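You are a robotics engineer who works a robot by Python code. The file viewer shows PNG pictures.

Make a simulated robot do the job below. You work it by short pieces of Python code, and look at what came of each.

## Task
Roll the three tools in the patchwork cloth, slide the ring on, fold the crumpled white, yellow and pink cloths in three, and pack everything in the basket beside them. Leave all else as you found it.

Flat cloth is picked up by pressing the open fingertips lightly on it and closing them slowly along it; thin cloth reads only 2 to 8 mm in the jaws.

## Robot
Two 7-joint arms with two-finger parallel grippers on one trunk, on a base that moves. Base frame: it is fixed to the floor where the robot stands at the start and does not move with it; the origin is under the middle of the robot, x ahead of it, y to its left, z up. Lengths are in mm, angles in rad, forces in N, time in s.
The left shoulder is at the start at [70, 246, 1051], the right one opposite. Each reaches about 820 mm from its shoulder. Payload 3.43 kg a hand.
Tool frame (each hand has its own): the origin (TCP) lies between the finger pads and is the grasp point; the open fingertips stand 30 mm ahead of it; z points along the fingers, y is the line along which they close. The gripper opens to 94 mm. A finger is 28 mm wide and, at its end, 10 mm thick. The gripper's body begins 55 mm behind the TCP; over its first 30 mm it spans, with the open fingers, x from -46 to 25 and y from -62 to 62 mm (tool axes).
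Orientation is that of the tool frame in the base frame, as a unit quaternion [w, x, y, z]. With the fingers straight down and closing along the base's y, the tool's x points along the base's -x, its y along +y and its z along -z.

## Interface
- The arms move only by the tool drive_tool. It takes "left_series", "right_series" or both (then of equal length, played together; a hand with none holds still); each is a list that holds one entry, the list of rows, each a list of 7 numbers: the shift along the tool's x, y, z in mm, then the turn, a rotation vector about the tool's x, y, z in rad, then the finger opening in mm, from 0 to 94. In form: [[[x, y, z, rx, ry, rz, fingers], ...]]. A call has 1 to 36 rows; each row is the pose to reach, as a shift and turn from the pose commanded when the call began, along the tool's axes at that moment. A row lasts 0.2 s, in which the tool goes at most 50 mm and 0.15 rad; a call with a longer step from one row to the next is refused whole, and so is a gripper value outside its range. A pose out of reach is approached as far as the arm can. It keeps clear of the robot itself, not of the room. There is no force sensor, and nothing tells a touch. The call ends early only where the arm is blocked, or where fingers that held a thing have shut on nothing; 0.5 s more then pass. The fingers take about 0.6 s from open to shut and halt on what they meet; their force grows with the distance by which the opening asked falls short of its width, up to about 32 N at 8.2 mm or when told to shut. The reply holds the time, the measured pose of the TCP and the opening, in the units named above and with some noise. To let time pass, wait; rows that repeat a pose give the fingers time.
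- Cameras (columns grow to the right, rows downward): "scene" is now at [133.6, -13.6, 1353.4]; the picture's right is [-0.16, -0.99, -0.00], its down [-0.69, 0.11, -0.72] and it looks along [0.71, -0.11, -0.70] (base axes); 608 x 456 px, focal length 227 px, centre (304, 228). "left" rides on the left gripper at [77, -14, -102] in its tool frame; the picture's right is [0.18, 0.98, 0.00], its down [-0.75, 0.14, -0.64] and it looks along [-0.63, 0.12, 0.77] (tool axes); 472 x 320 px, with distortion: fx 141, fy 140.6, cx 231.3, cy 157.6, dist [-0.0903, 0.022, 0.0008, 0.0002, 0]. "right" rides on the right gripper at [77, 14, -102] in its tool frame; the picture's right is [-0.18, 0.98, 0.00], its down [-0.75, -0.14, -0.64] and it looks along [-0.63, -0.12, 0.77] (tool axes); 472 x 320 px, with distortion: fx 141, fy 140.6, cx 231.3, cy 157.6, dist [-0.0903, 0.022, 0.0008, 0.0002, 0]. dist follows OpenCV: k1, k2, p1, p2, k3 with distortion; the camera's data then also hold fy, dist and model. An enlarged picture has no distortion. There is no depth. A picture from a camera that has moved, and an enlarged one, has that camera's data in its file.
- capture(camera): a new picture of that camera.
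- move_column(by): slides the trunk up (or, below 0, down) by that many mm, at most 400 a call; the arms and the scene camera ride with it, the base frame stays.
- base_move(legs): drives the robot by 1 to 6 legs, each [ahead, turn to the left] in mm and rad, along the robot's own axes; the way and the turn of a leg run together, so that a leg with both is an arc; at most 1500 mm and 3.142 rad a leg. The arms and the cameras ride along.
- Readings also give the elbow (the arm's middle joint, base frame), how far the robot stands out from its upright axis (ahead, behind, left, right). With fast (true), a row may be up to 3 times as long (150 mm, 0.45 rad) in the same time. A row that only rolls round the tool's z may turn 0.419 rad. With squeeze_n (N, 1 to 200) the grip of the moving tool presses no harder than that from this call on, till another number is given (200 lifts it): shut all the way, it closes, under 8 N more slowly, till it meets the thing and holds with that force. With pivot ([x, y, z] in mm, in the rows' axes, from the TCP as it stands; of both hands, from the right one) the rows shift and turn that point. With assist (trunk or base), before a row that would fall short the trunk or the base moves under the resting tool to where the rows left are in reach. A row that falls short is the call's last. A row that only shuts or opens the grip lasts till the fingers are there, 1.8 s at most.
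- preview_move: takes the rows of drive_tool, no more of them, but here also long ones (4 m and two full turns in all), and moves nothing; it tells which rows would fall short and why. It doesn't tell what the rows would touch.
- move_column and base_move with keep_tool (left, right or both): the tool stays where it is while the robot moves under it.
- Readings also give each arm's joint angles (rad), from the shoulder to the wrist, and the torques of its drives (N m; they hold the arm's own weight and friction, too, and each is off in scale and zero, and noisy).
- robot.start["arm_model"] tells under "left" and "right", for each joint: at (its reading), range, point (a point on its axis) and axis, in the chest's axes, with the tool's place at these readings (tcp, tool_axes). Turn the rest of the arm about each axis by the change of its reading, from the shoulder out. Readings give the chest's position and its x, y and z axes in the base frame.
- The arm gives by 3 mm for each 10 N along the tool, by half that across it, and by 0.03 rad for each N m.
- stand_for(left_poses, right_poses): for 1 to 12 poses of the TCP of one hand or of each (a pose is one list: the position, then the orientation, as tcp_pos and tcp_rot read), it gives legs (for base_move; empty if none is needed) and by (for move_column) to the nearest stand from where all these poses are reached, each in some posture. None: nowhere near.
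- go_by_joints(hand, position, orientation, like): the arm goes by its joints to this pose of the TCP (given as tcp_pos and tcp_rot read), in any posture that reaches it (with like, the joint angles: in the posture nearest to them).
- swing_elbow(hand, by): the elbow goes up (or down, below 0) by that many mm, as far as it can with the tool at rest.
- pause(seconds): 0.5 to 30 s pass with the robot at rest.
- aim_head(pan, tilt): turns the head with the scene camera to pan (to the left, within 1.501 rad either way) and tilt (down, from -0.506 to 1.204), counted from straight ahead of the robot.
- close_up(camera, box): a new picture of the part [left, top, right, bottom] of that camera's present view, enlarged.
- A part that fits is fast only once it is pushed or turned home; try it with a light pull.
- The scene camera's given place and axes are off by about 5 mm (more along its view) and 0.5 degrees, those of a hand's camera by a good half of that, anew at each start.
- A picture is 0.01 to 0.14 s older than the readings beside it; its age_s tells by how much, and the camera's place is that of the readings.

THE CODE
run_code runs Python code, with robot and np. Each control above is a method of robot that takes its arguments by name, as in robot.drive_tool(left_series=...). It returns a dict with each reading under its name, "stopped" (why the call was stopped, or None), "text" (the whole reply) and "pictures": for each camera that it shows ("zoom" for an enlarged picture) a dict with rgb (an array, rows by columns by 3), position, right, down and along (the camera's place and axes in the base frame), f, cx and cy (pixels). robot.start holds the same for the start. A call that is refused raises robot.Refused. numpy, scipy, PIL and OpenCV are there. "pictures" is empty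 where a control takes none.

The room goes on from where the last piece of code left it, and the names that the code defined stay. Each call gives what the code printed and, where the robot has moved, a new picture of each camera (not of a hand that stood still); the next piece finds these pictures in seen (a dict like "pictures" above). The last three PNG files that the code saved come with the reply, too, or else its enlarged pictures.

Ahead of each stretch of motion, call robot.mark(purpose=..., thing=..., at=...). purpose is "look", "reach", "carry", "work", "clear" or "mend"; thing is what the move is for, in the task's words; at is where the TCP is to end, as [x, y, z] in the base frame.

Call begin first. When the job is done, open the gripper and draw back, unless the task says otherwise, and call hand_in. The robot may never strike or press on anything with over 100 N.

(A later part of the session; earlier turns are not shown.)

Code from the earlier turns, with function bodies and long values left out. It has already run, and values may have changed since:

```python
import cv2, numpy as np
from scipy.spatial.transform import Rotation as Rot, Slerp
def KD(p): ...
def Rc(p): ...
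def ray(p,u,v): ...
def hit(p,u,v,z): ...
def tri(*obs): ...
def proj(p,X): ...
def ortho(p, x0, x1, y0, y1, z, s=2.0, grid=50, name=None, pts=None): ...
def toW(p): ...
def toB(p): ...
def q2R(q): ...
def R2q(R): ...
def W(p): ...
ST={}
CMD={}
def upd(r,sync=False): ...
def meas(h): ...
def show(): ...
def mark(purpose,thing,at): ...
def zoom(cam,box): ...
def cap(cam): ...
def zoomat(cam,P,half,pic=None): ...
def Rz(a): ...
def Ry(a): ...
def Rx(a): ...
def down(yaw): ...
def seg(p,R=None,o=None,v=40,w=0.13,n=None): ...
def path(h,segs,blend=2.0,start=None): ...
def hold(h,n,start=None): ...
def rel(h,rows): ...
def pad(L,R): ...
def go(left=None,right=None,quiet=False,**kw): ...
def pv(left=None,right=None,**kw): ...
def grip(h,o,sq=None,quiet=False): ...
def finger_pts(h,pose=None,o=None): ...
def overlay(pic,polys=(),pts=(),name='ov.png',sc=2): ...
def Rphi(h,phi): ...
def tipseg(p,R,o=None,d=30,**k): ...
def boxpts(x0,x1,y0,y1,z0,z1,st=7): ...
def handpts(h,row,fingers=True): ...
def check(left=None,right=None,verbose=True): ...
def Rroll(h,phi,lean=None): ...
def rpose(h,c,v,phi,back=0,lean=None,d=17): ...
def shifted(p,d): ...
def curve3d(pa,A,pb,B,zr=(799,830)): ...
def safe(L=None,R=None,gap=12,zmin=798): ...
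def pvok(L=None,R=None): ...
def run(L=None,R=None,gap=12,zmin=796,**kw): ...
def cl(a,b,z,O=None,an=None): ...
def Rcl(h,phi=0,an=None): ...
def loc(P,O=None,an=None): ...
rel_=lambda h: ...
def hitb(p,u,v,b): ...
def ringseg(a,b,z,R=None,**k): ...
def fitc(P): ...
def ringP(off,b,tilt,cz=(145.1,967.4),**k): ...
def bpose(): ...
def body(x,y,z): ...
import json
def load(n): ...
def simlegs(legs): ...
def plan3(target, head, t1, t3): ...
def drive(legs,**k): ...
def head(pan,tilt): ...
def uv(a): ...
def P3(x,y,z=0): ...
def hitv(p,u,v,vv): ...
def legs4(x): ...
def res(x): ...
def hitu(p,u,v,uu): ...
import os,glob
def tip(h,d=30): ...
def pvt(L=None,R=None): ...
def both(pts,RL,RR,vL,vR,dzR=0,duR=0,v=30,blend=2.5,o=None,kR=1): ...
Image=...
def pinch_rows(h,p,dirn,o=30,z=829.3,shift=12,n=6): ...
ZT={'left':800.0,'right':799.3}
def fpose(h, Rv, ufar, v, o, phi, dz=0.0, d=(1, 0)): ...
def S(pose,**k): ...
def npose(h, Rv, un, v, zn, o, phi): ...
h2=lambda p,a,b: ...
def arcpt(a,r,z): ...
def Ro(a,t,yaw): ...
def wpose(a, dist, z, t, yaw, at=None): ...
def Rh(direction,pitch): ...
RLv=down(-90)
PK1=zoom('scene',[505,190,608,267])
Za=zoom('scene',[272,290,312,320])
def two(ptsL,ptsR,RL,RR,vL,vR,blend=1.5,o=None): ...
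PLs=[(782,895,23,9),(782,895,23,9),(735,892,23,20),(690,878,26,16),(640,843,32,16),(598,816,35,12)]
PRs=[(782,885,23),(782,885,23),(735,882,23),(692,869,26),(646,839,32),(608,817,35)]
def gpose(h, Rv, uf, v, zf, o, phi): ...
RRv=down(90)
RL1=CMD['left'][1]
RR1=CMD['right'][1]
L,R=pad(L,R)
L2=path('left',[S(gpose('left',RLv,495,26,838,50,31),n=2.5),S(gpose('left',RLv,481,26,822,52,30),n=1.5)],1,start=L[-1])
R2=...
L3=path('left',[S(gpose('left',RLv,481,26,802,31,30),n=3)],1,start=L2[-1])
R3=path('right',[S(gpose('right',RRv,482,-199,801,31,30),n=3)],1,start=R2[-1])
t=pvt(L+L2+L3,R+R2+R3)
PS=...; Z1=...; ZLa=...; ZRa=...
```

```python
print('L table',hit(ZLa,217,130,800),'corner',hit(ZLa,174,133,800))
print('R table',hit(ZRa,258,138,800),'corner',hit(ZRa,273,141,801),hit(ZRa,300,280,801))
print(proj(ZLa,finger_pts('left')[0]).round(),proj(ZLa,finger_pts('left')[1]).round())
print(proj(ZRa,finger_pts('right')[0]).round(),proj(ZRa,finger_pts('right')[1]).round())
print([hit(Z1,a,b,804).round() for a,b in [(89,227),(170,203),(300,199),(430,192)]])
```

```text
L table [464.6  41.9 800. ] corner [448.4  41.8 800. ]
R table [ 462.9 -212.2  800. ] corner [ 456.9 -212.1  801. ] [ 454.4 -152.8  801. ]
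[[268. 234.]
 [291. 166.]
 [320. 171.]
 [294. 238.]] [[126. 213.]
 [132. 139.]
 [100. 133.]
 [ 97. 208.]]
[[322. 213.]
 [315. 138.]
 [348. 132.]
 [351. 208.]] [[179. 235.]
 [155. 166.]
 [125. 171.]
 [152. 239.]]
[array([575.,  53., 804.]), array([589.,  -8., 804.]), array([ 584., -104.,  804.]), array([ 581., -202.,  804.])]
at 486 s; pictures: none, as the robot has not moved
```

```python
mark('reach','yellow cloth (near corners)',[482,26,838])
L=path('left',[S(gpose('left',RLv,485,26,802.5,50,30),n=2.5),S(gpose('left',RLv,485,26,802.5,31,30),n=3),S(gpose('left',RLv,485,26,803,27,2),n=4)],0.6)
R=path('right',[S(gpose('right',RRv,493,-198,800.3,50,30),n=2.5),S(gpose('right',RRv,484,-198,800.3,31,30),n=3),S(gpose('right',RRv,484,-198,802,27,2),n=4)],0.6)
run(L,R,zmin=765,squeeze_n=25)
PL=cap('left'); PR=cap('right'); ZLa=zoom('left',[180,95,290,170]); ZRa=zoom('right',[175,95,285,170])
```

```text
rows 11 min gap 112 @10 lowest L 773 R 771
NOTE ["left joints allow a turn about the tool's z of: [3.491, -2.443]", "right joints allow a turn about the tool's z of: [2.967, -2.967]"]
t 489.2 stopped None base [104.3  20.5] -5.2 chest z 1163.6
left [469.8  24.7 833.5] err [-0.6 -1.3  1. ] aerr 0.002 open 26.4 q [1.38, 0.51, 1.32, 2.03, -1.43, -1.61, 0.59] elb [ 467.  351. 1106.]
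right [ 468.8 -196.7  831.7] err [-0.7  1.3  0.9] aerr 0.005 open 26.8 q [1.28, 1.02, 1.41, 2.19, -1.5, -1.57, 0.03] elb [ 300. -478. 1109.]
at 489 s; pictures: scene, right, left, 950_zoom.png, 951_zoom.png
```

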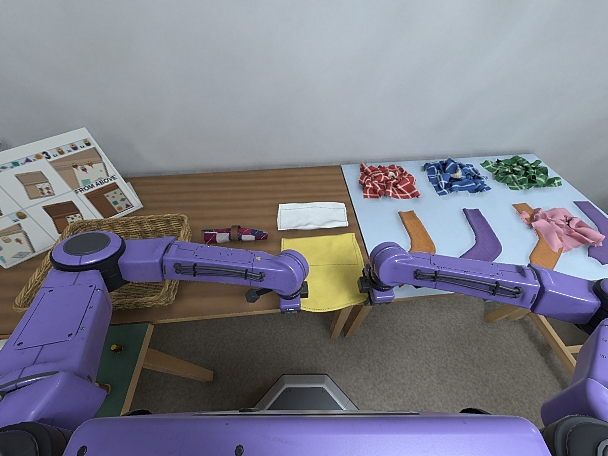

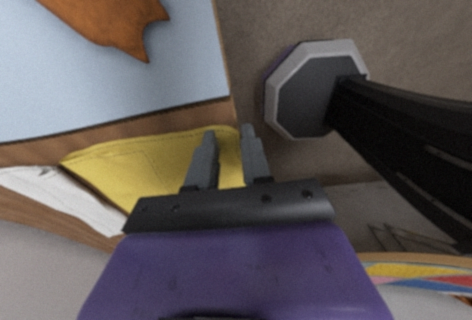

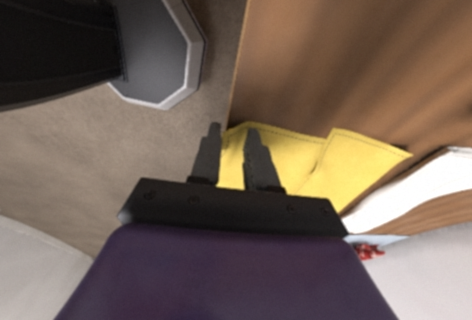

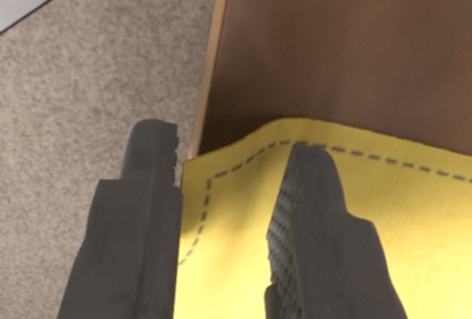

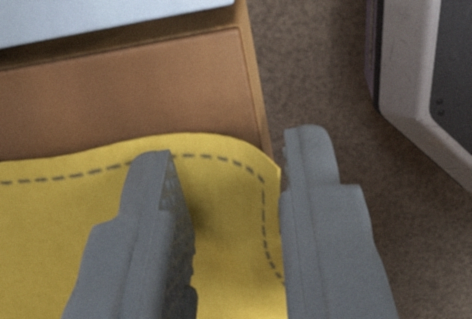

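```python
L=path('left',[S(gpose('left',RLv,481,26,805,0,-2),n=4)],0.4)
R=path('right',[S(gpose('right',RRv,481,-198,804.5,0,-2),n=4)],0.4)
run(L,R,squeeze_n=25)
PL=cap('left'); PR=cap('right'); ZLa=zoom('left',[190,105,280,166]); ZRa=zoom('right',[185,105,275,166])
```

```text
rows 5 min gap 112 @4 lowest L 802 R 801
NOTE ["left joints allow a turn about the tool's z of: [3.491, -2.618]", "right joints allow a turn about the tool's z of: [2.967, -2.967]"]
t 490.6 stopped None base [104.3  20.5] -5.2 chest z 1163.6
left [481.9  25.2 835.7] err [-0.1 -0.8  0.7] aerr 0.004 open 1.8 q [1.39, 0.51, 1.34, 1.96, -1.34, -1.61, 0.5] elb [ 468.  351. 1108.]
right [ 481.1 -196.7  834.1] err [-0.9  1.3  0.3] aerr 0.004 open 1.8 q [1.31, 0.98, 1.42, 2.1, -1.38, -1.61, -0.01] elb [ 312. -470. 1111.]
at 491 s; pictures: scene, right, left, 957_zoom.png, 958_zoom.png
```

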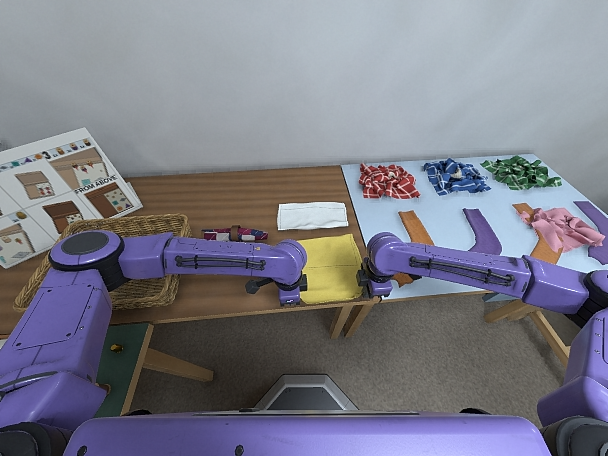

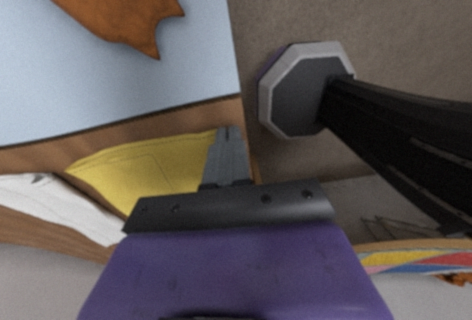

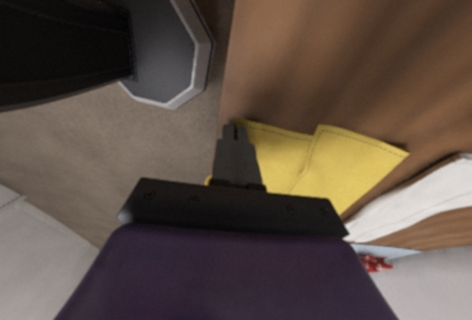

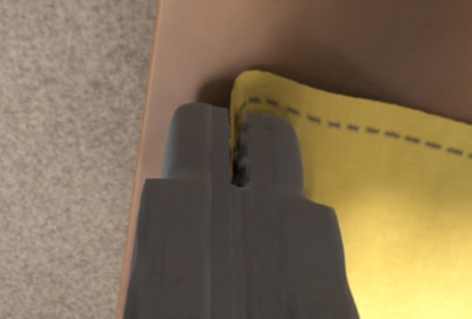

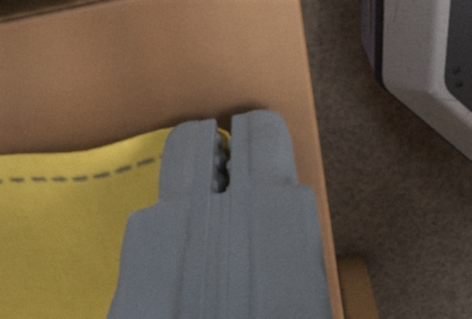

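```python
PS=cap('scene'); Z1=zoom('scene',[270,222,390,312])
print('L flap edge',hit(PL,318,124,803),'fold',hit(PL,408,152,803),'R fold',hit(PR,66,171,803))
O=ortho(PS,430,760,-260,110,803,s=1.8,name='o1.png'); Image.fromarray(Z1['rgb']).save('z1.png')
```

```text
L flap edge [567.9  56.3 803. ] fold [702.3  47.8 803. ] R fold [ 716.1 -189.   803. ]
at 491 s; pictures: o1.png, z1.png
```

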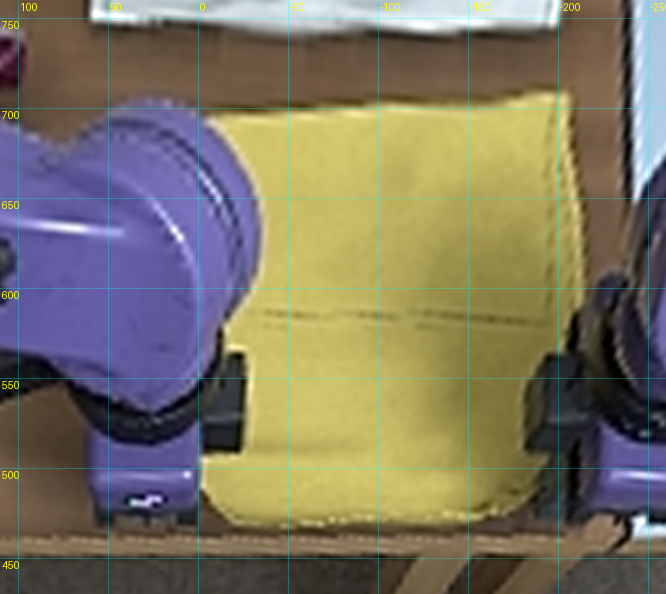

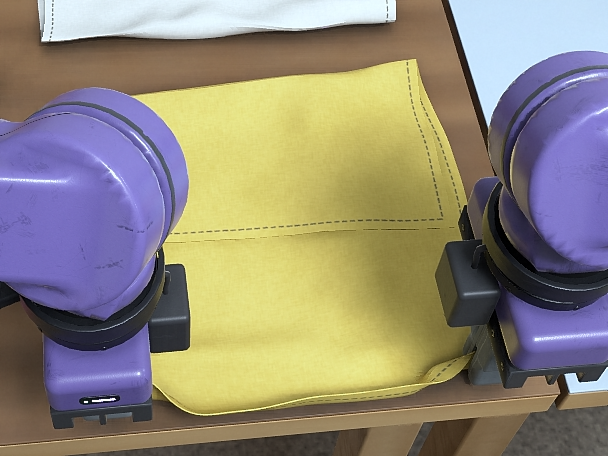

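```python
mark('work','yellow cloth (second fold)',[648,30,845])
PLs=[(484,811,-2,8),(524,848,-8,15),(563,882,-14,15),(602,849,-20,15),(638,818,-25,13)]
PRs=[(484,810,-2),(528,852,-8),(572,890,-14),(615,852,-20),(654,818,-25)]
L,R=two(PLs,PRs,RLv,RRv,29,-196,blend=1.2)
print(pvt(L,R)[:200]); run(L,R)
PS=cap('scene'); PL=cap('left'); PR=cap('right')
Z1=zoom('scene',[265,215,385,305]); ZLa=zoom('left',[150,85,310,193]); ZRa=zoom('right',[150,85,310,193])
O=ortho(PS,500,760,-260,110,805,s=1.8,name='o1.png'); Image.fromarray(Z1['rgb']).save('z1.png'); Image.fromarray(np.hstack([ZLa['rgb'],ZRa['rgb']])).save('z2.png')
```

```text
every row is in reach
rows 17 min gap 112 @0 lowest L 807 R 806
NOTE ["left joints allow a turn about the tool's z of: [3.142, -3.491]", "right joints allow a turn about the tool's z of: [3.665, -2.618]"]
t 494.8 stopped None base [104.3  20.5] -5.2 chest z 1162.6
left [650.2  28.5 846.7] err [-0.5 -0.5  1.5] aerr 0.006 open 1.8 q [1.36, 0.12, 1.48, 0.81, -0.67, -2.02, -0.13] elb [ 480.  240. 1098.]
right [ 665.8 -194.4  845.6] err [-0.9  1.6  0.4] aerr 0.004 open 1.8 q [1.37, 0.2, 1.46, 0.65, -0.68, -2.14, -0.46] elb [ 433. -286. 1101.]
at 495 s; pictures: scene, right, left, o1.png, z1.png, z2.png
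```

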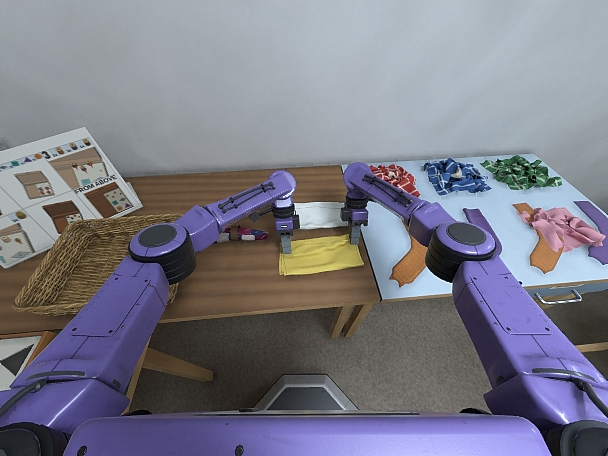

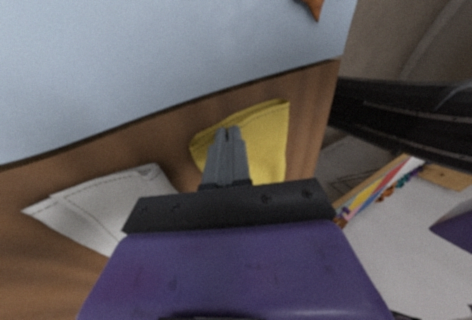

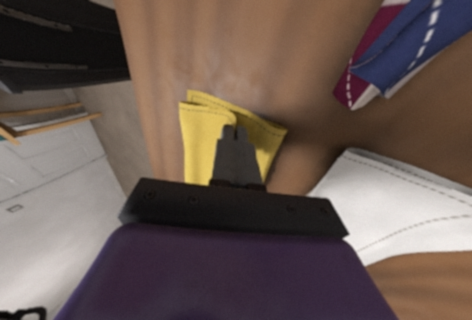

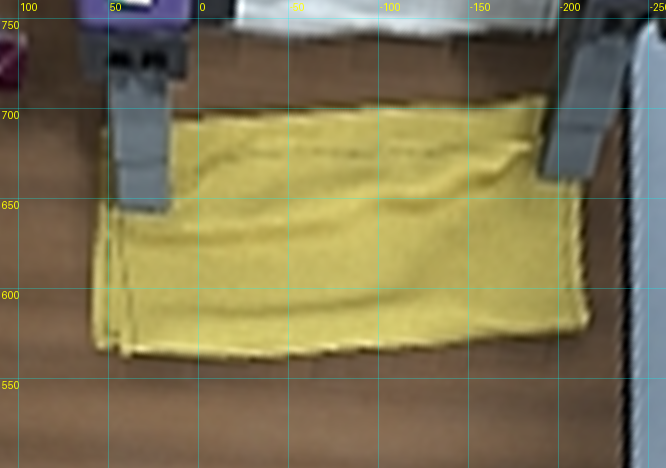

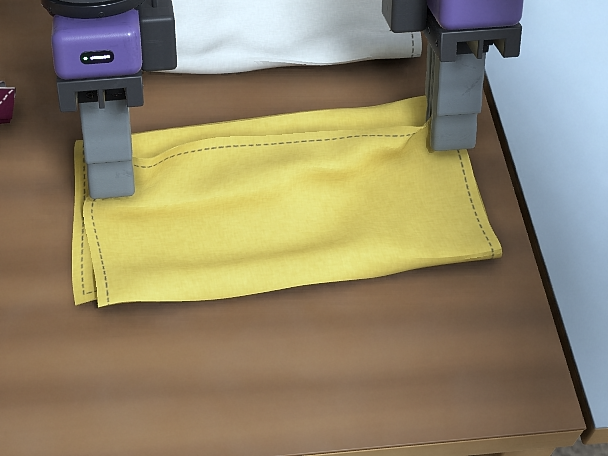

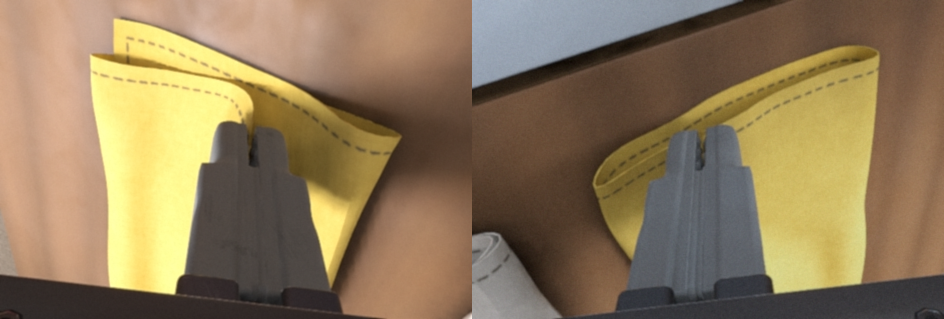

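```python
mark('clear','yellow cloth',[620,60,990])
L=path('left',[tipseg([644,29,818],Ry(23)@RLv,14,n=2),tipseg([676,29,816],Ry(11)@RLv,14,n=2.5),tipseg([688,30,845],Ry(5)@RLv,24,n=1.5),tipseg([630,70,960],Ry(-5)@RLv,36,v=42)],1)
R=path('right',[tipseg([659,-196,818],Ry(22)@RRv,14,n=2),tipseg([688,-196,816],Ry(11)@RRv,14,n=2.5),tipseg([700,-197,845],Ry(5)@RRv,24,n=1.5),tipseg([620,-240,960],Ry(-5)@RRv,36,v=42)],1)
run(L,R)
PS=cap('scene'); Z1=zoom('scene',[265,195,385,285]); PK2=zoom('scene',[515,195,608,265])
```

```text
rows 11 min gap 114 @2 lowest L 811 R 812
NOTE ["left joints allow a turn about the tool's z of: [3.665, -3.84]", "right joints allow a turn about the tool's z of: [4.538, -2.967]"]
t 497.9 stopped None base [104.3  20.5] -5.2 chest z 1164.3
left [626.7  69.8 990.7] err [-0.7 -0.2  0.8] aerr 0.003 open 37.0 q [1.69, 0.59, 1.48, 1.72, -1.0, -1.8, 0.21] elb [ 464.  373. 1192.]
right [ 616.6 -238.9  990.4] err [-0.8  1.1  0.5] aerr 0.003 open 34.8 q [1.65, 0.88, 1.51, 1.75, -1.01, -1.82, -0.22] elb [ 341. -454. 1180.]
at 498 s; pictures: scene, right, left, 975_zoom.png, 976_zoom.png
```

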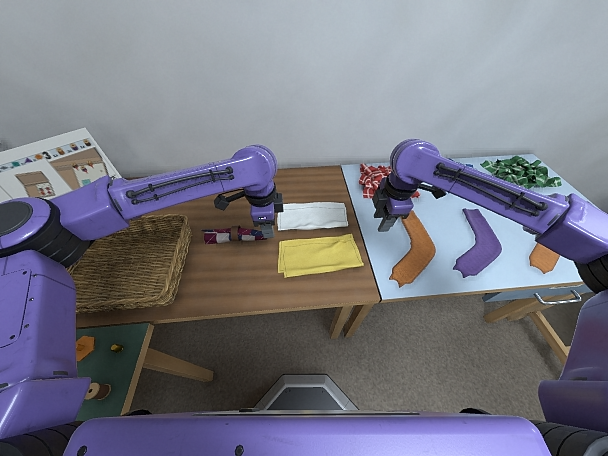

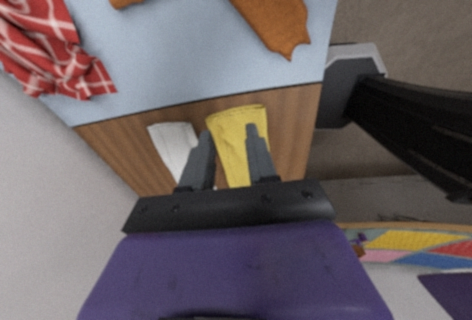

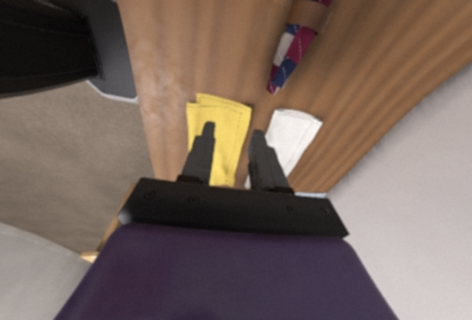

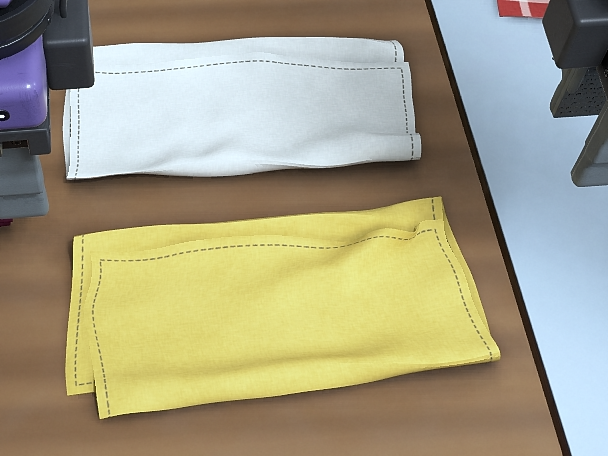

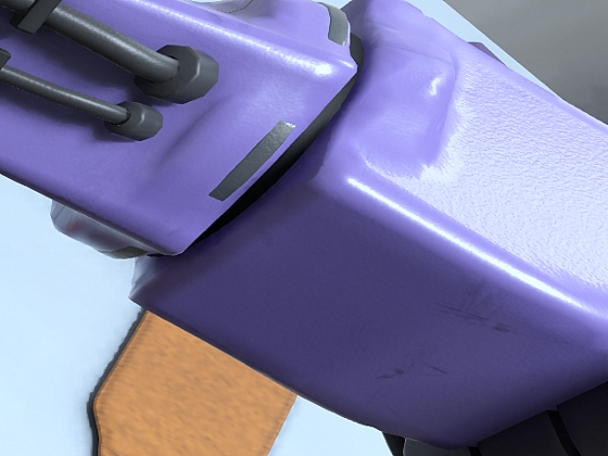

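```python
Pp=hit(PK1,330,230,815); print(Pp)
def best(C,n=10):
    out=[]
    for f in sorted(glob.glob('pics/*.json')):
        nm=os.path.basename(f)[:-5]
        try: d=json.load(open(f))
        except: continue
        if 'position' not in d: continue
        p=load(nm); dd=C-p['position']
        if dd@p['along']<=0: continue
        u,v=proj(p,C)[0]; h,w=p['rgb'].shape[:2]
        if 5<u<w-5 and 5<v<h-5: out.append((round(p.get('f',0)/np.linalg.norm(dd),2),nm,p['position'].round(),round(u),round(v)))
    out.sort(key=lambda x:-x[0])
    for o in out[:n]: print(o)
best(Pp)
im=Image.fromarray(PK1['rgb']); im.resize((im.width*2,im.height*2),Image.BICUBIC).save('ya.png')
```

```text
[ 653.5 -954.8  815. ]
(np.float64(1.2), '976_zoom', array([ 233.,    8., 1456.]), 301, 220)
(np.float64(1.09), '906_zoom', array([ 233.,    8., 1456.]), 330, 230)
(np.float64(0.73), '010_zoom', array([ 108.,  -58., 1368.]), 292, 277)
(np.float64(0.19), '009_scene', array([ 108.,  -58., 1368.]), 337, 203)
(np.float64(0.18), '510_scene', array([  68.,   13., 1339.]), 596, 172)
(np.float64(0.18), '905_scene', array([ 233.,    8., 1456.]), 561, 229)
(np.float64(0.18), '909_scene', array([ 233.,    8., 1455.]), 561, 229)
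(np.float64(0.18), '913_scene', array([ 233.,    8., 1455.]), 561, 229)
(np.float64(0.18), '916_scene', array([ 233.,    8., 1455.]), 561, 229)
(np.float64(0.18), '920_scene', array([ 233.,    8., 1455.]), 561, 229)
at 498 s; pictures: ya.png
```

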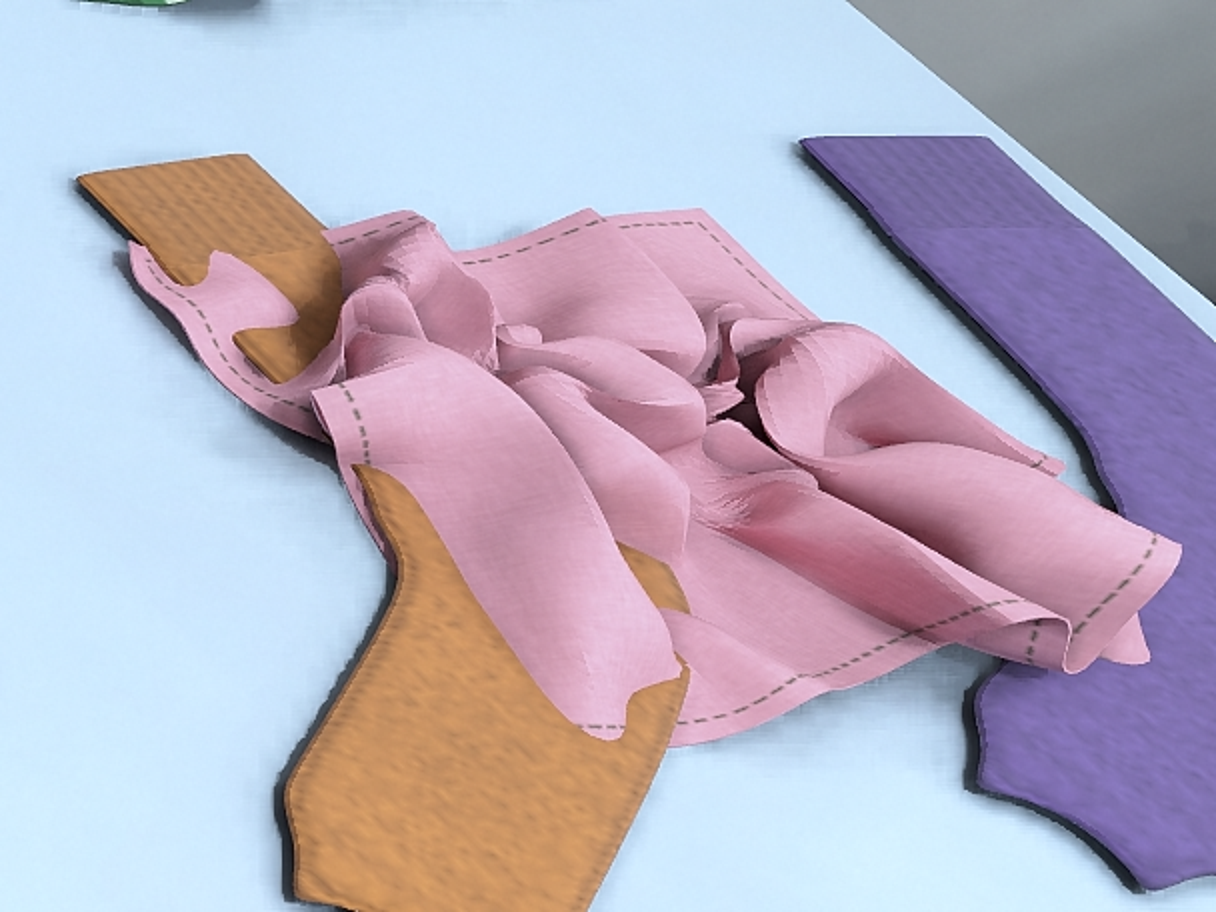

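```python
for nm,q,z in [('far right corner',(703,208),803),('far left',(135,243),808),('ridge far',(415,210),825),('fold far',(590,209),820),('near right',(1180,548),830),('near right2',(1148,660),812),('near left',(600,738),812),('left top',(315,392),830),('r',(1062,462),805),('near mid',(680,745),803)]:
    print(nm,hit(PK1,q[0]/2,q[1]/2,z).round())
PS=cap('scene')
print('drawer',[hit(PS,a,b,z).round() for a,b,z in [(485,298,700),(540,297,700),(578,292,700),(560,302,700)]])
print('blue front edge',[hit(PS,a,b,800).round() for a,b in [(384,299),(480,291),(570,283)]])
print('legs',[hit(PS,a,b,0).round() for a,b in [(485,320),(600,420),(335,337),(350,336)]])
P9=load('009_scene'); im=Image.fromarray(P9['rgb']); im.resize((im.width*2,im.height*2),Image.BICUBIC).save('ya.png')
P10=load('010_zoom'); im=Image.fromarray(P10['rgb']); im.resize((im.width*2,im.height*2),Image.BICUBIC).save('yb.png')
```

```text
far right corner [  760. -1072.   803.]
far left [ 758. -865.  808.]
ridge far [ 750. -942.  825.]
fold far [  749. -1007.   820.]
near right [  600. -1057.   830.]
near right2 [  574. -1042.   812.]
near left [ 564. -864.  812.]
left top [ 677. -849.  830.]
r [  648. -1093.   805.]
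near mid [ 564. -897.  803.]
drawer [array([ 471., -633.,  700.]), array([ 458., -823.,  700.]), array([ 463., -968.,  700.]), array([ 436., -878.,  700.])]
blue front edge [array([ 463., -249.,  800.]), array([ 462., -546.,  800.]), array([ 462., -838.,  800.])]
legs [array([  559., -1146.,    -0.]), array([   58., -1432.,     0.]), array([ 544., -204.,    0.]), array([ 542., -293.,    0.])]
at 498 s; pictures: ya.png, yb.png
```

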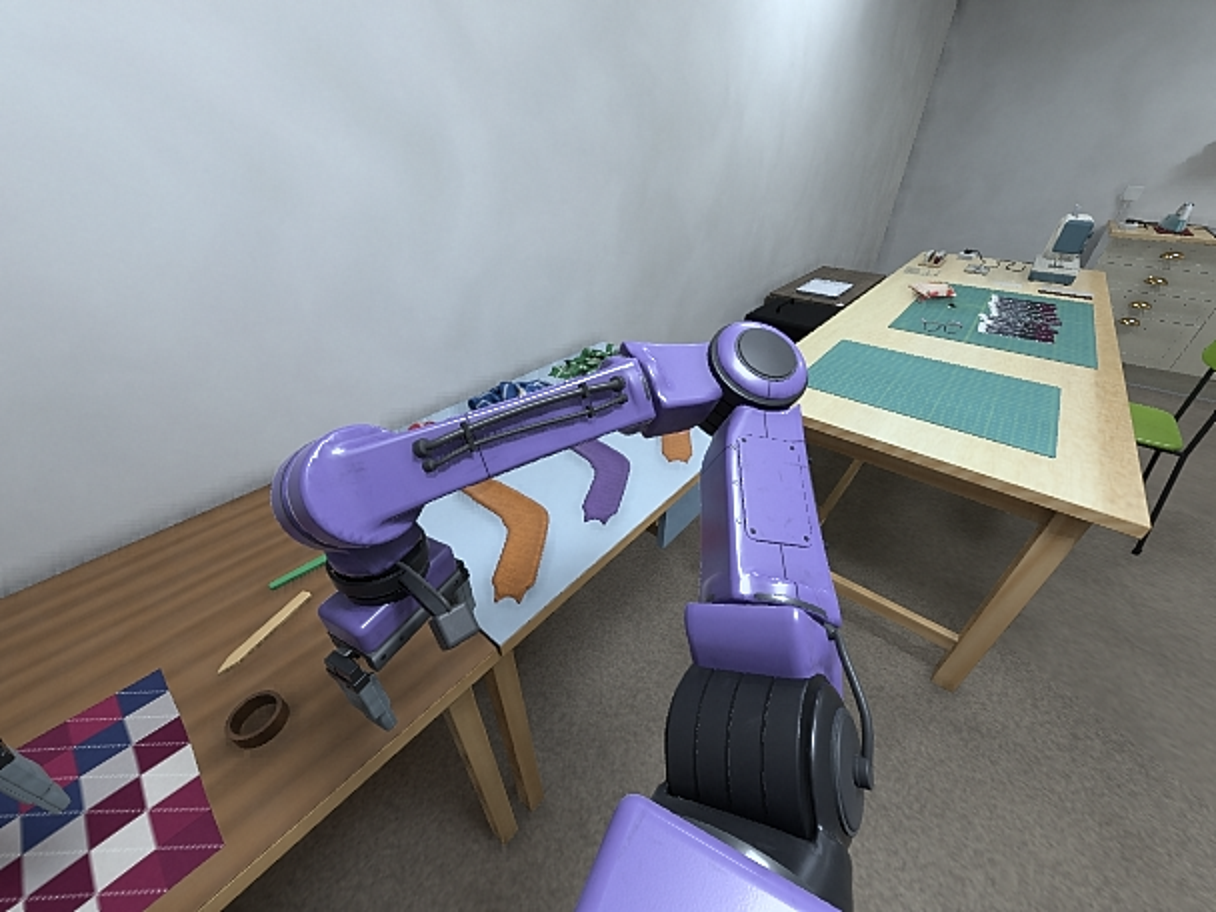

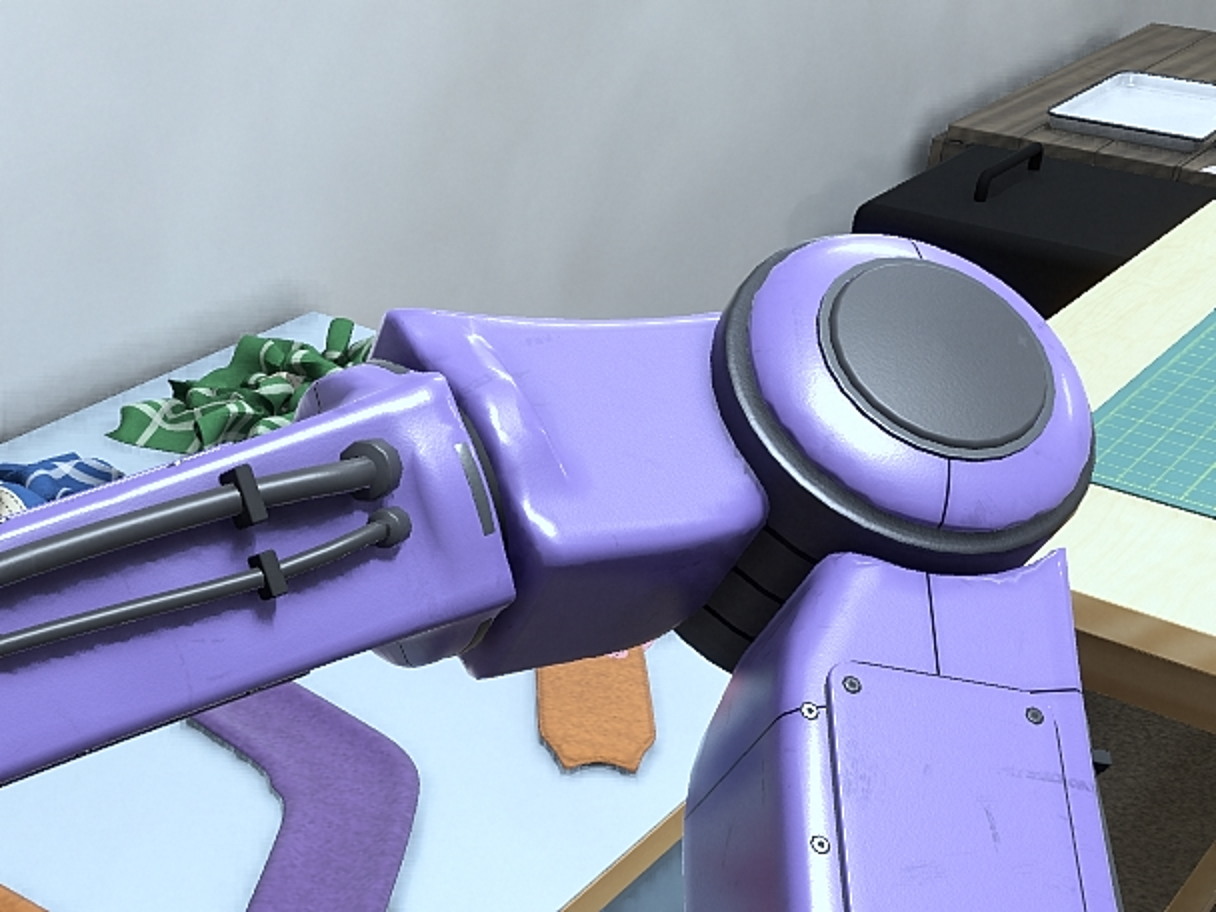

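```python
F=hit(P9,945/2,690/2,0); print('foot',F)
for z in (700,750,800,850,900): print(z,hit(P9,1072/2,522/2,z).round(),hit(P9,1148/2,530/2,z+50).round(),hit(P9,810/2,420/2,z+50).round())
print(ST['stands out'])
```

```text
foot [ -192.5 -1284.4     0. ]
700 [ -179. -1256.   700.] [ -270. -1233.   750.] [  389. -1233.   750.]
750 [ -157. -1167.   750.] [ -239. -1138.   800.] [  366. -1138.   800.]
800 [ -136. -1077.   800.] [ -209. -1043.   850.] [  344. -1043.   850.]
850 [-114. -987.  850.] [-178. -948.  900.] [ 321. -948.  900.]
900 [ -93. -898.  900.] [-148. -853.  950.] [ 298. -853.  950.]
[580.0, 270.0, 450.0, 520.0]
at 498 s; pictures: none, as the robot has not moved
```

```python
legs=[[60,-1.36],[560,0]]; print(simlegs(legs)[-1])
mark('reach','pink cloth',[380,-1070,990])
drive(legs)
PS=cap('scene'); print(proj(PS,np.array([655,-960,815.])))
```

```text
[ 211.4 -574.1  -83.1]
t 504.9 stopped None base [ 215.9 -578.6] -82.6 chest z 1164.3
left [  375.3 -1076.9   990.5] err [0. 0. 0.] aerr 0.000 open 37.0 q [1.69, 0.59, 1.47, 1.71, -0.99, -1.8, 0.21] elb [ 635. -852. 1192.]
right [   71.5 -1132.4   989.8] err [0. 0. 0.] aerr 0.000 open 34.8 q [1.66, 0.88, 1.51, 1.75, -1.01, -1.82, -0.22] elb [-196. -908. 1180.]
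[[176.8 279.7]]
at 505 s; pictures: scene, right, left
```

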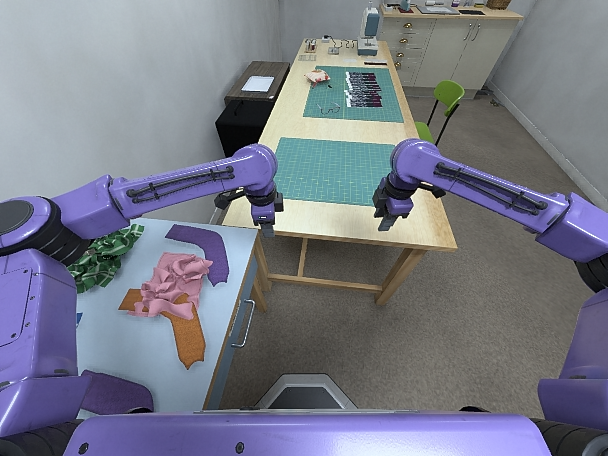

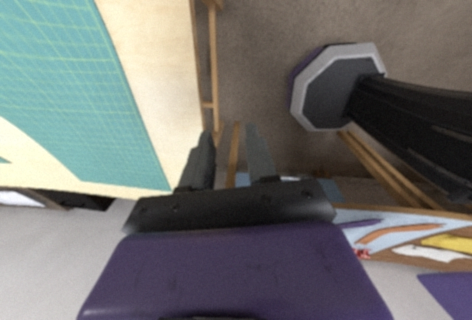

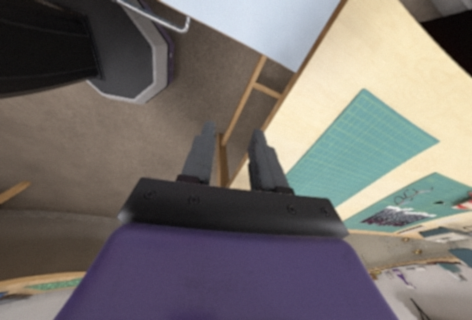

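```python
PK3=zoom('scene',[115,240,230,326]); PK4=zoom('scene',[150,245,220,297]); PK5=zoom('scene',[125,280,200,336])
for p,n in ((PK3,'a'),(PK4,'b'),(PK5,'c')):
    im=Image.fromarray(p['rgb']); im.resize((im.width*2,im.height*2),Image.BICUBIC).save('y%s.png'%n)
```

```text
at 505 s; pictures: ya.png, yb.png, yc.png
```

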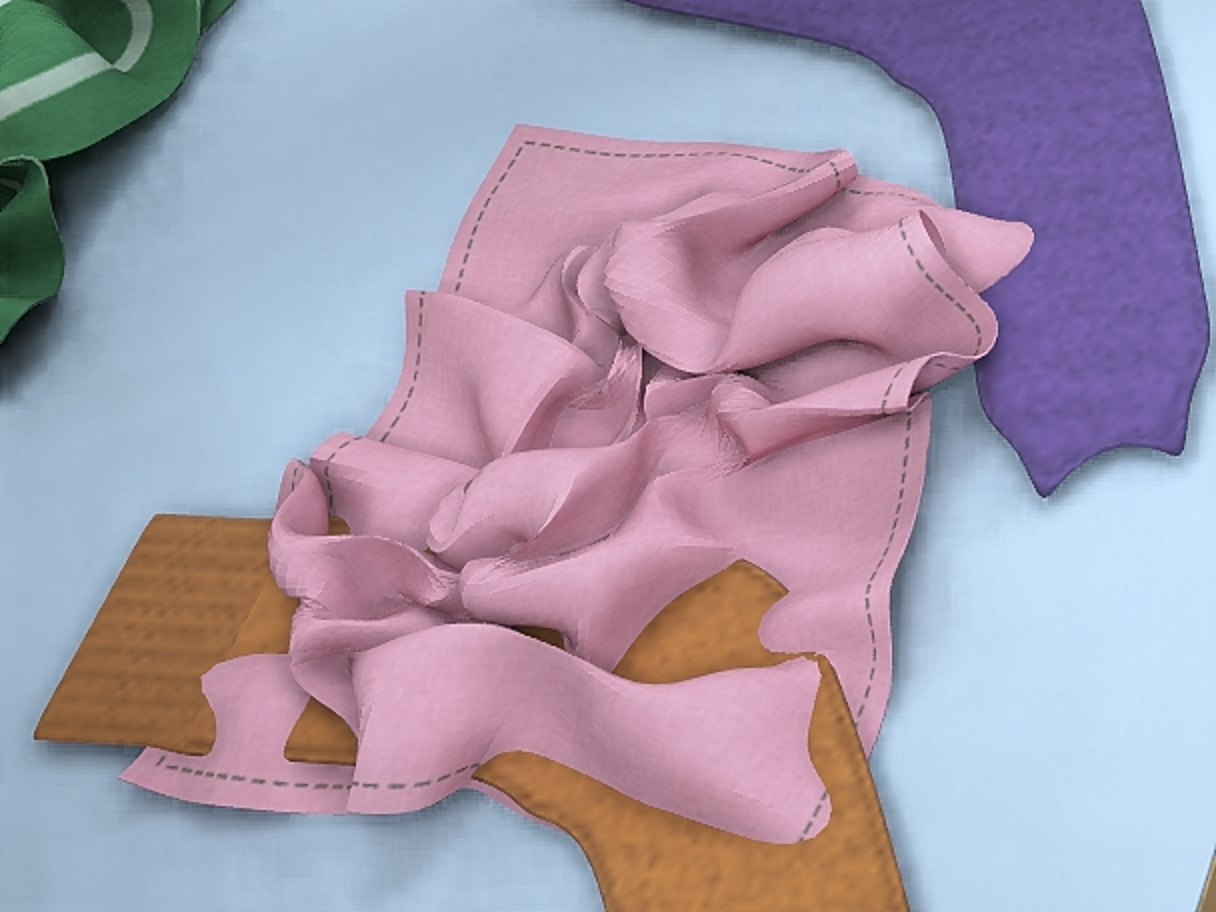

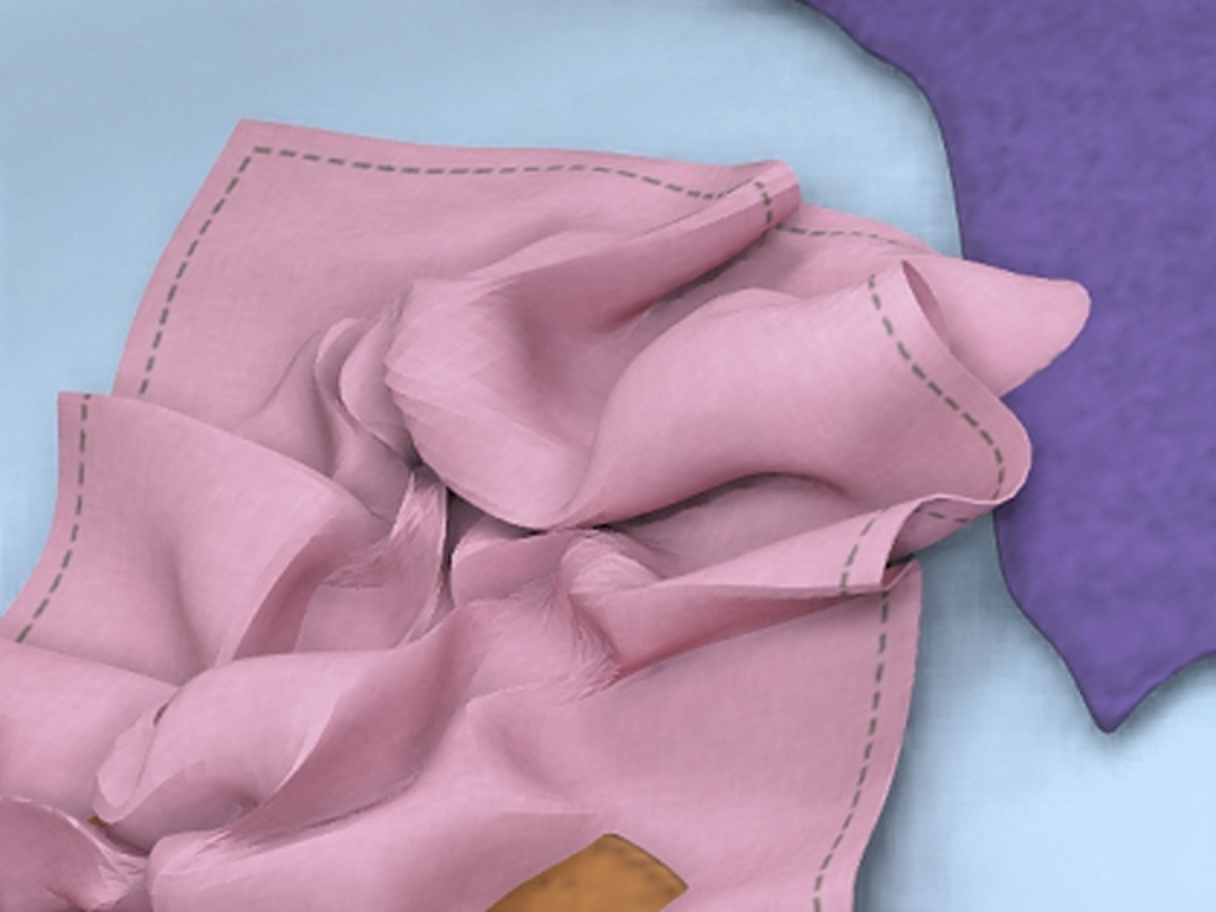

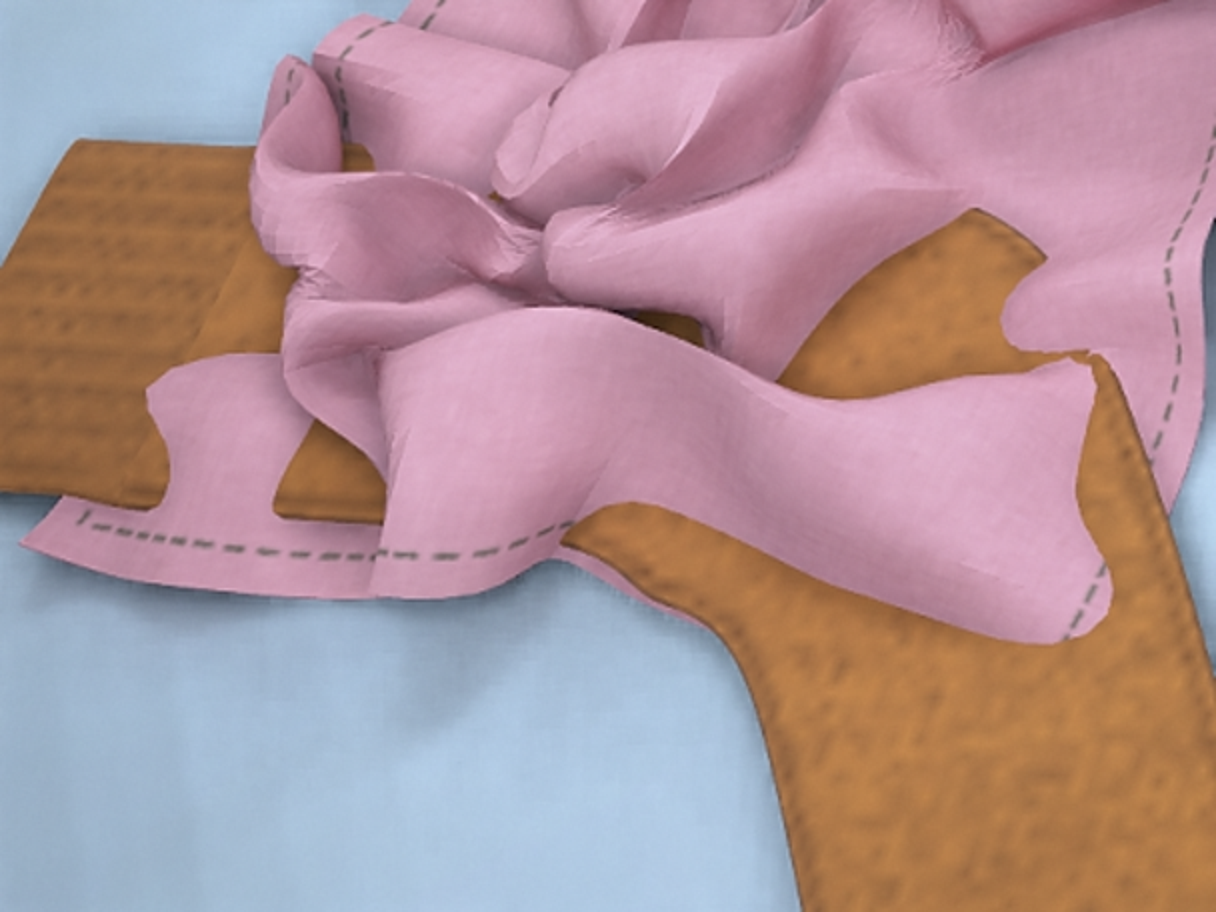

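```python
print('sock corner',tri(h2(PK3,35,738),h2(PK1,77,178)),tri(h2(PK3,155,514),h2(PK1,247,153)))
print('K1',tri(h2(PK4,241,119),h2(PK1,703,208)))
print('K2',tri(h2(PK5,19,543),h2(PK1,133,243)))
print('fold far',tri(h2(PK4,59,392),h2(PK1,590,209)))
print('short pleat',tri(h2(PK4,790,170),h2(PK1,1060,464)))
print('left top',tri(h2(PK5,370,597),h2(PK1,313,393)))
print('table refs',hit(PS,255,228,800),hit(PS,207,405,800))
curve3d(PK4,np.array([(330,130),(420,143),(500,147),(590,150)])/2,PK1,np.array([(703,208),(760,262),(820,320)])/2,zr=(790,830))
curve3d(PK4,np.array([(205,180),(160,255),(130,335)])/2,PK1,np.array([(703,208),(660,210),(610,217)])/2,zr=(790,830))
curve3d(PK5,np.array([(100,574),(200,590),(300,597)])/2,PK1,np.array([(133,243),(132,265),(180,320),(215,372),(260,412),(325,441)])/2,zr=(790,840))
```

```text
sock corner (array([ 778.2, -853.7,  815. ]), array([2.6, 2.6])) (array([ 782.9, -915.7,  816.4]), array([2.6, 2.6]))
K1 (array([  748.8, -1051.6,   813.7]), array([2.2, 2.2]))
K2 (array([ 745.1, -845.7,  820.6]), array([2.1, 2.1]))
fold far (array([ 735.9, -983.1,  833.5]), array([1.9, 1.9]))
short pleat (array([  627.9, -1043.9,   832. ]), array([2.2, 2.2]))
left top (array([ 672.2, -842. ,  833.2]), array([2.1, 2.1]))
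table refs [  475.8 -1197.    800. ] [ 451.7 -681.9  800. ]
[165.  65.] [  726.1 -1049.5   816. ] 0.5
[210.   71.5] [  708.  -1049.2   815.5] 0.0
[250.   73.5] [  698.1 -1054.4   807.8] 11.2
[295.  75.] [  690.8 -1063.9   793. ] 33.8
[102.5  90. ] [  761.1 -1047.    794.8] 5.3
[ 80.  127.5] [  748.9 -1022.6   810. ] 5.3
[ 65.  167.5] [  735.6 -1000.    822.5] 9.3
[ 50. 287.] [ 727.1 -842.7  818.8] 0.1
[100. 295.] [ 709.6 -842.6  817.8] 0.3
[150.  298.5] [ 694.  -844.2  815.2] 0.2
at 505 s; pictures: none, as the robot has not moved
```

```python
print(hit(PK5,19/2,543/2,812),hit(PK5,19/2,543/2,805))
RLp=down(180)
def gp(h,Rv,pf,o,phi,d):
    dv=np.array([d[0],d[1],0.]); dv/=np.linalg.norm(dv); Q=Rot.from_rotvec(np.cross(dv,[0,0,1.])*np.radians(phi)).as_matrix()
    R=Q@Rv; e=Q@dv; c=np.array(pf,float)+[0,0,ZT[h]-800.]-e*o/2
    return (c-R[:,2]*30,R,float(o))
P=gp('left',RLp,[736,-882,868],46,24,(0,-1)); print(P[0],P[1][:,2])
mark('reach','pink cloth (corner)',P[0])
L=path('left',[seg([600,-960,970],Rx(-15)@RLp,44,v=46),S(P,v=35)],2.5)
run(L,None)
PL=cap('left'); PS=cap('scene'); ZLa=zoomat('left',[735,-850,812],50,PL)
```

```text
[ 749.3 -847.3  812. ] [ 754.9 -848.8  805. ]
[ 736.  -848.8  886.1] [ 0.  -0.4 -0.9]
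rows 14 min gap 206 @0 lowest L 845 R 957
NOTE ["left joints allow a turn about the tool's z of: [1.571, -4.189]"]
t 508.0 stopped None base [ 215.9 -578.6] -82.6 chest z 1164.1
left [ 736.6 -848.8  886.8] err [ 0.6 -0.   0.7] aerr 0.004 open 44.1 q [1.53, 2.14, 1.25, 2.24, -1.51, -1.02, -1.3] elb [ 709. -452. 1160.]
right [   71.6 -1131.5   990.3] err [0.1 0.8 0.5] aerr 0.003 open 34.8 q [1.66, 0.88, 1.51, 1.75, -1.0, -1.82, -0.22] elb [-196. -908. 1180.]
at 508 s; pictures: scene, left, 989_zoom.png
```

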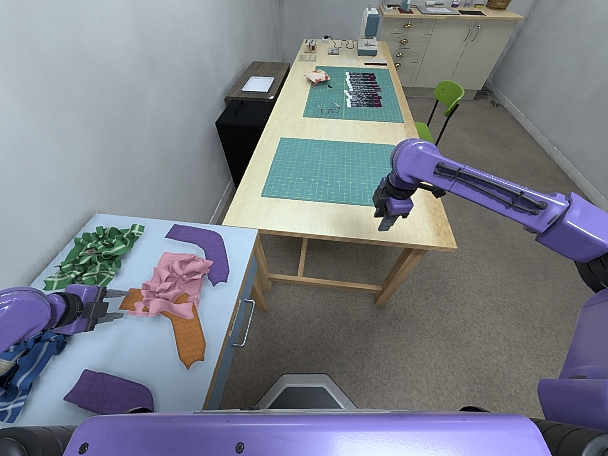

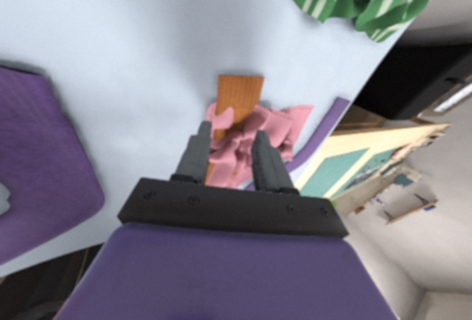

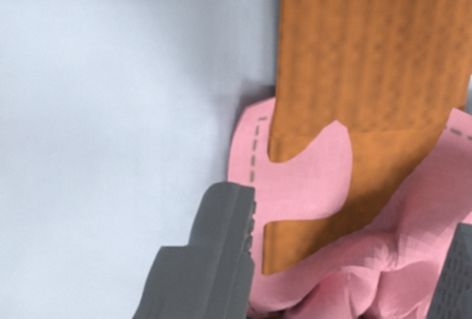

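```python
ZLb=zoom('left',[195,65,275,135])
print('K2',tri(h2(PK5,19,543),(ZLa,246,106)))
print('stitch',tri(h2(PK5,82,525),(ZLa,258,119)))
print('sock notch',tri(h2(PK5,150,510),(ZLa,272,162)),tri(h2(PK5,278,516),(ZLa,267,224)))
print('sock corner',tri(h2(PK3,35,738),(PL,218,74)),tri(h2(PK3,155,514),(PL,264,76)))
print('K1',tri(h2(PK4,241,119),(PL,313,105)))
curve3d(PK5,np.array([(60,563),(100,574),(150,583),(200,590)])/2,ZLa,[(246,106),(233,130),(229,160),(227,185),(228,220)],zr=(790,840))
```

```text
K2 (array([ 751.3, -849.2,  810.1]), array([1.5, 1.5]))
stitch (array([ 746. , -854.6,  805.6]), array([1.6, 1.6]))
sock notch (array([ 734.1, -858.6,  808.1]), array([2.3, 2.3])) (array([ 712.2, -860.3,  806.8]), array([1.9, 1.9]))
sock corner (array([ 784.7, -857.2,  804. ]), array([1.3, 1.3])) (array([ 789.6, -919.9,  805.7]), array([1.3, 1.3]))
K1 (array([  755. , -1056.9,   802.1]), array([0.3, 0.3]))
[ 30.  281.5] [ 733.5 -843.2  820.5] 1.9
[ 50. 287.] [ 730.4 -843.6  814.5] 6.8
[ 75.  291.5] [ 726.6 -844.9  807.2] 10.1
[100. 295.] [ 722.8 -846.4  800. ] 12.2
at 508 s; pictures: 991_zoom.png
```

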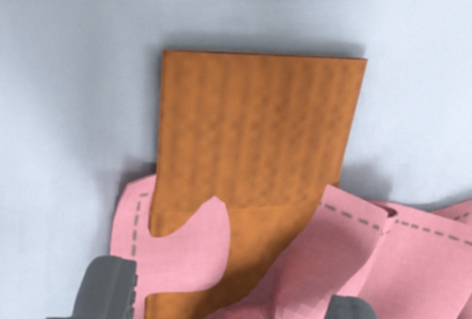

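```python
print([hit(ZLa,a,b,809).round() for a,b in [(246,106),(233,130),(229,160),(227,185)]])
D=(0,-1)
mark('reach','pink cloth (corner)',[737,-864,840])
L=path('left',[S(gp('left',RLp,[737,-874,826],44,12,D),v=20),S(gp('left',RLp,[737,-874,809.3],44,9.5,D),v=7),S(gp('left',RLp,[737,-874,809.3],24,15,D),n=3),S(gp('left',RLp,[737,-873,809.5],19,0,D),n=2.5)],0.6)
check(L,None); print([round(handpts('left',r)[:,2].min(),1) for r in L])
run(L,None,squeeze_n=28)
PL=cap('left'); ZLa=zoom('left',[180,95,290,170])
```

```text
[array([ 751., -851.,  809.]), array([ 744., -848.,  809.]), array([ 735., -847.,  809.]), array([ 727., -847.,  809.])]
rows 11 min gap 609 @10 lowest L 800 R 957
[np.float64(834.5), np.float64(818.6), np.float64(810.5), np.float64(804.7), np.float64(800.3), np.float64(800.2), np.float64(800.2), np.float64(800.8), np.float64(803.7), np.float64(807.2), np.float64(809.5)]
rows 11 min gap 609 @10 lowest L 800 R 957
NOTE ["left joints allow a turn about the tool's z of: [1.92, -4.014]"]
t 511.3 stopped None base [ 215.9 -578.6] -82.6 chest z 1164.1
left [ 737.2 -863.3  840. ] err [0.2 0.2 0.5] aerr 0.002 open 19.9 q [1.46, 1.75, 1.27, 2.0, -1.33, -1.41, -1.02] elb [ 753. -554. 1158.]
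right [   71.5 -1131.4   990.4] err [-0.   1.   0.6] aerr 0.003 open 34.8 q [1.66, 0.88, 1.51, 1.75, -1.0, -1.82, -0.22] elb [-196. -908. 1180.]
at 511 s; pictures: scene, left, 995_zoom.png
```

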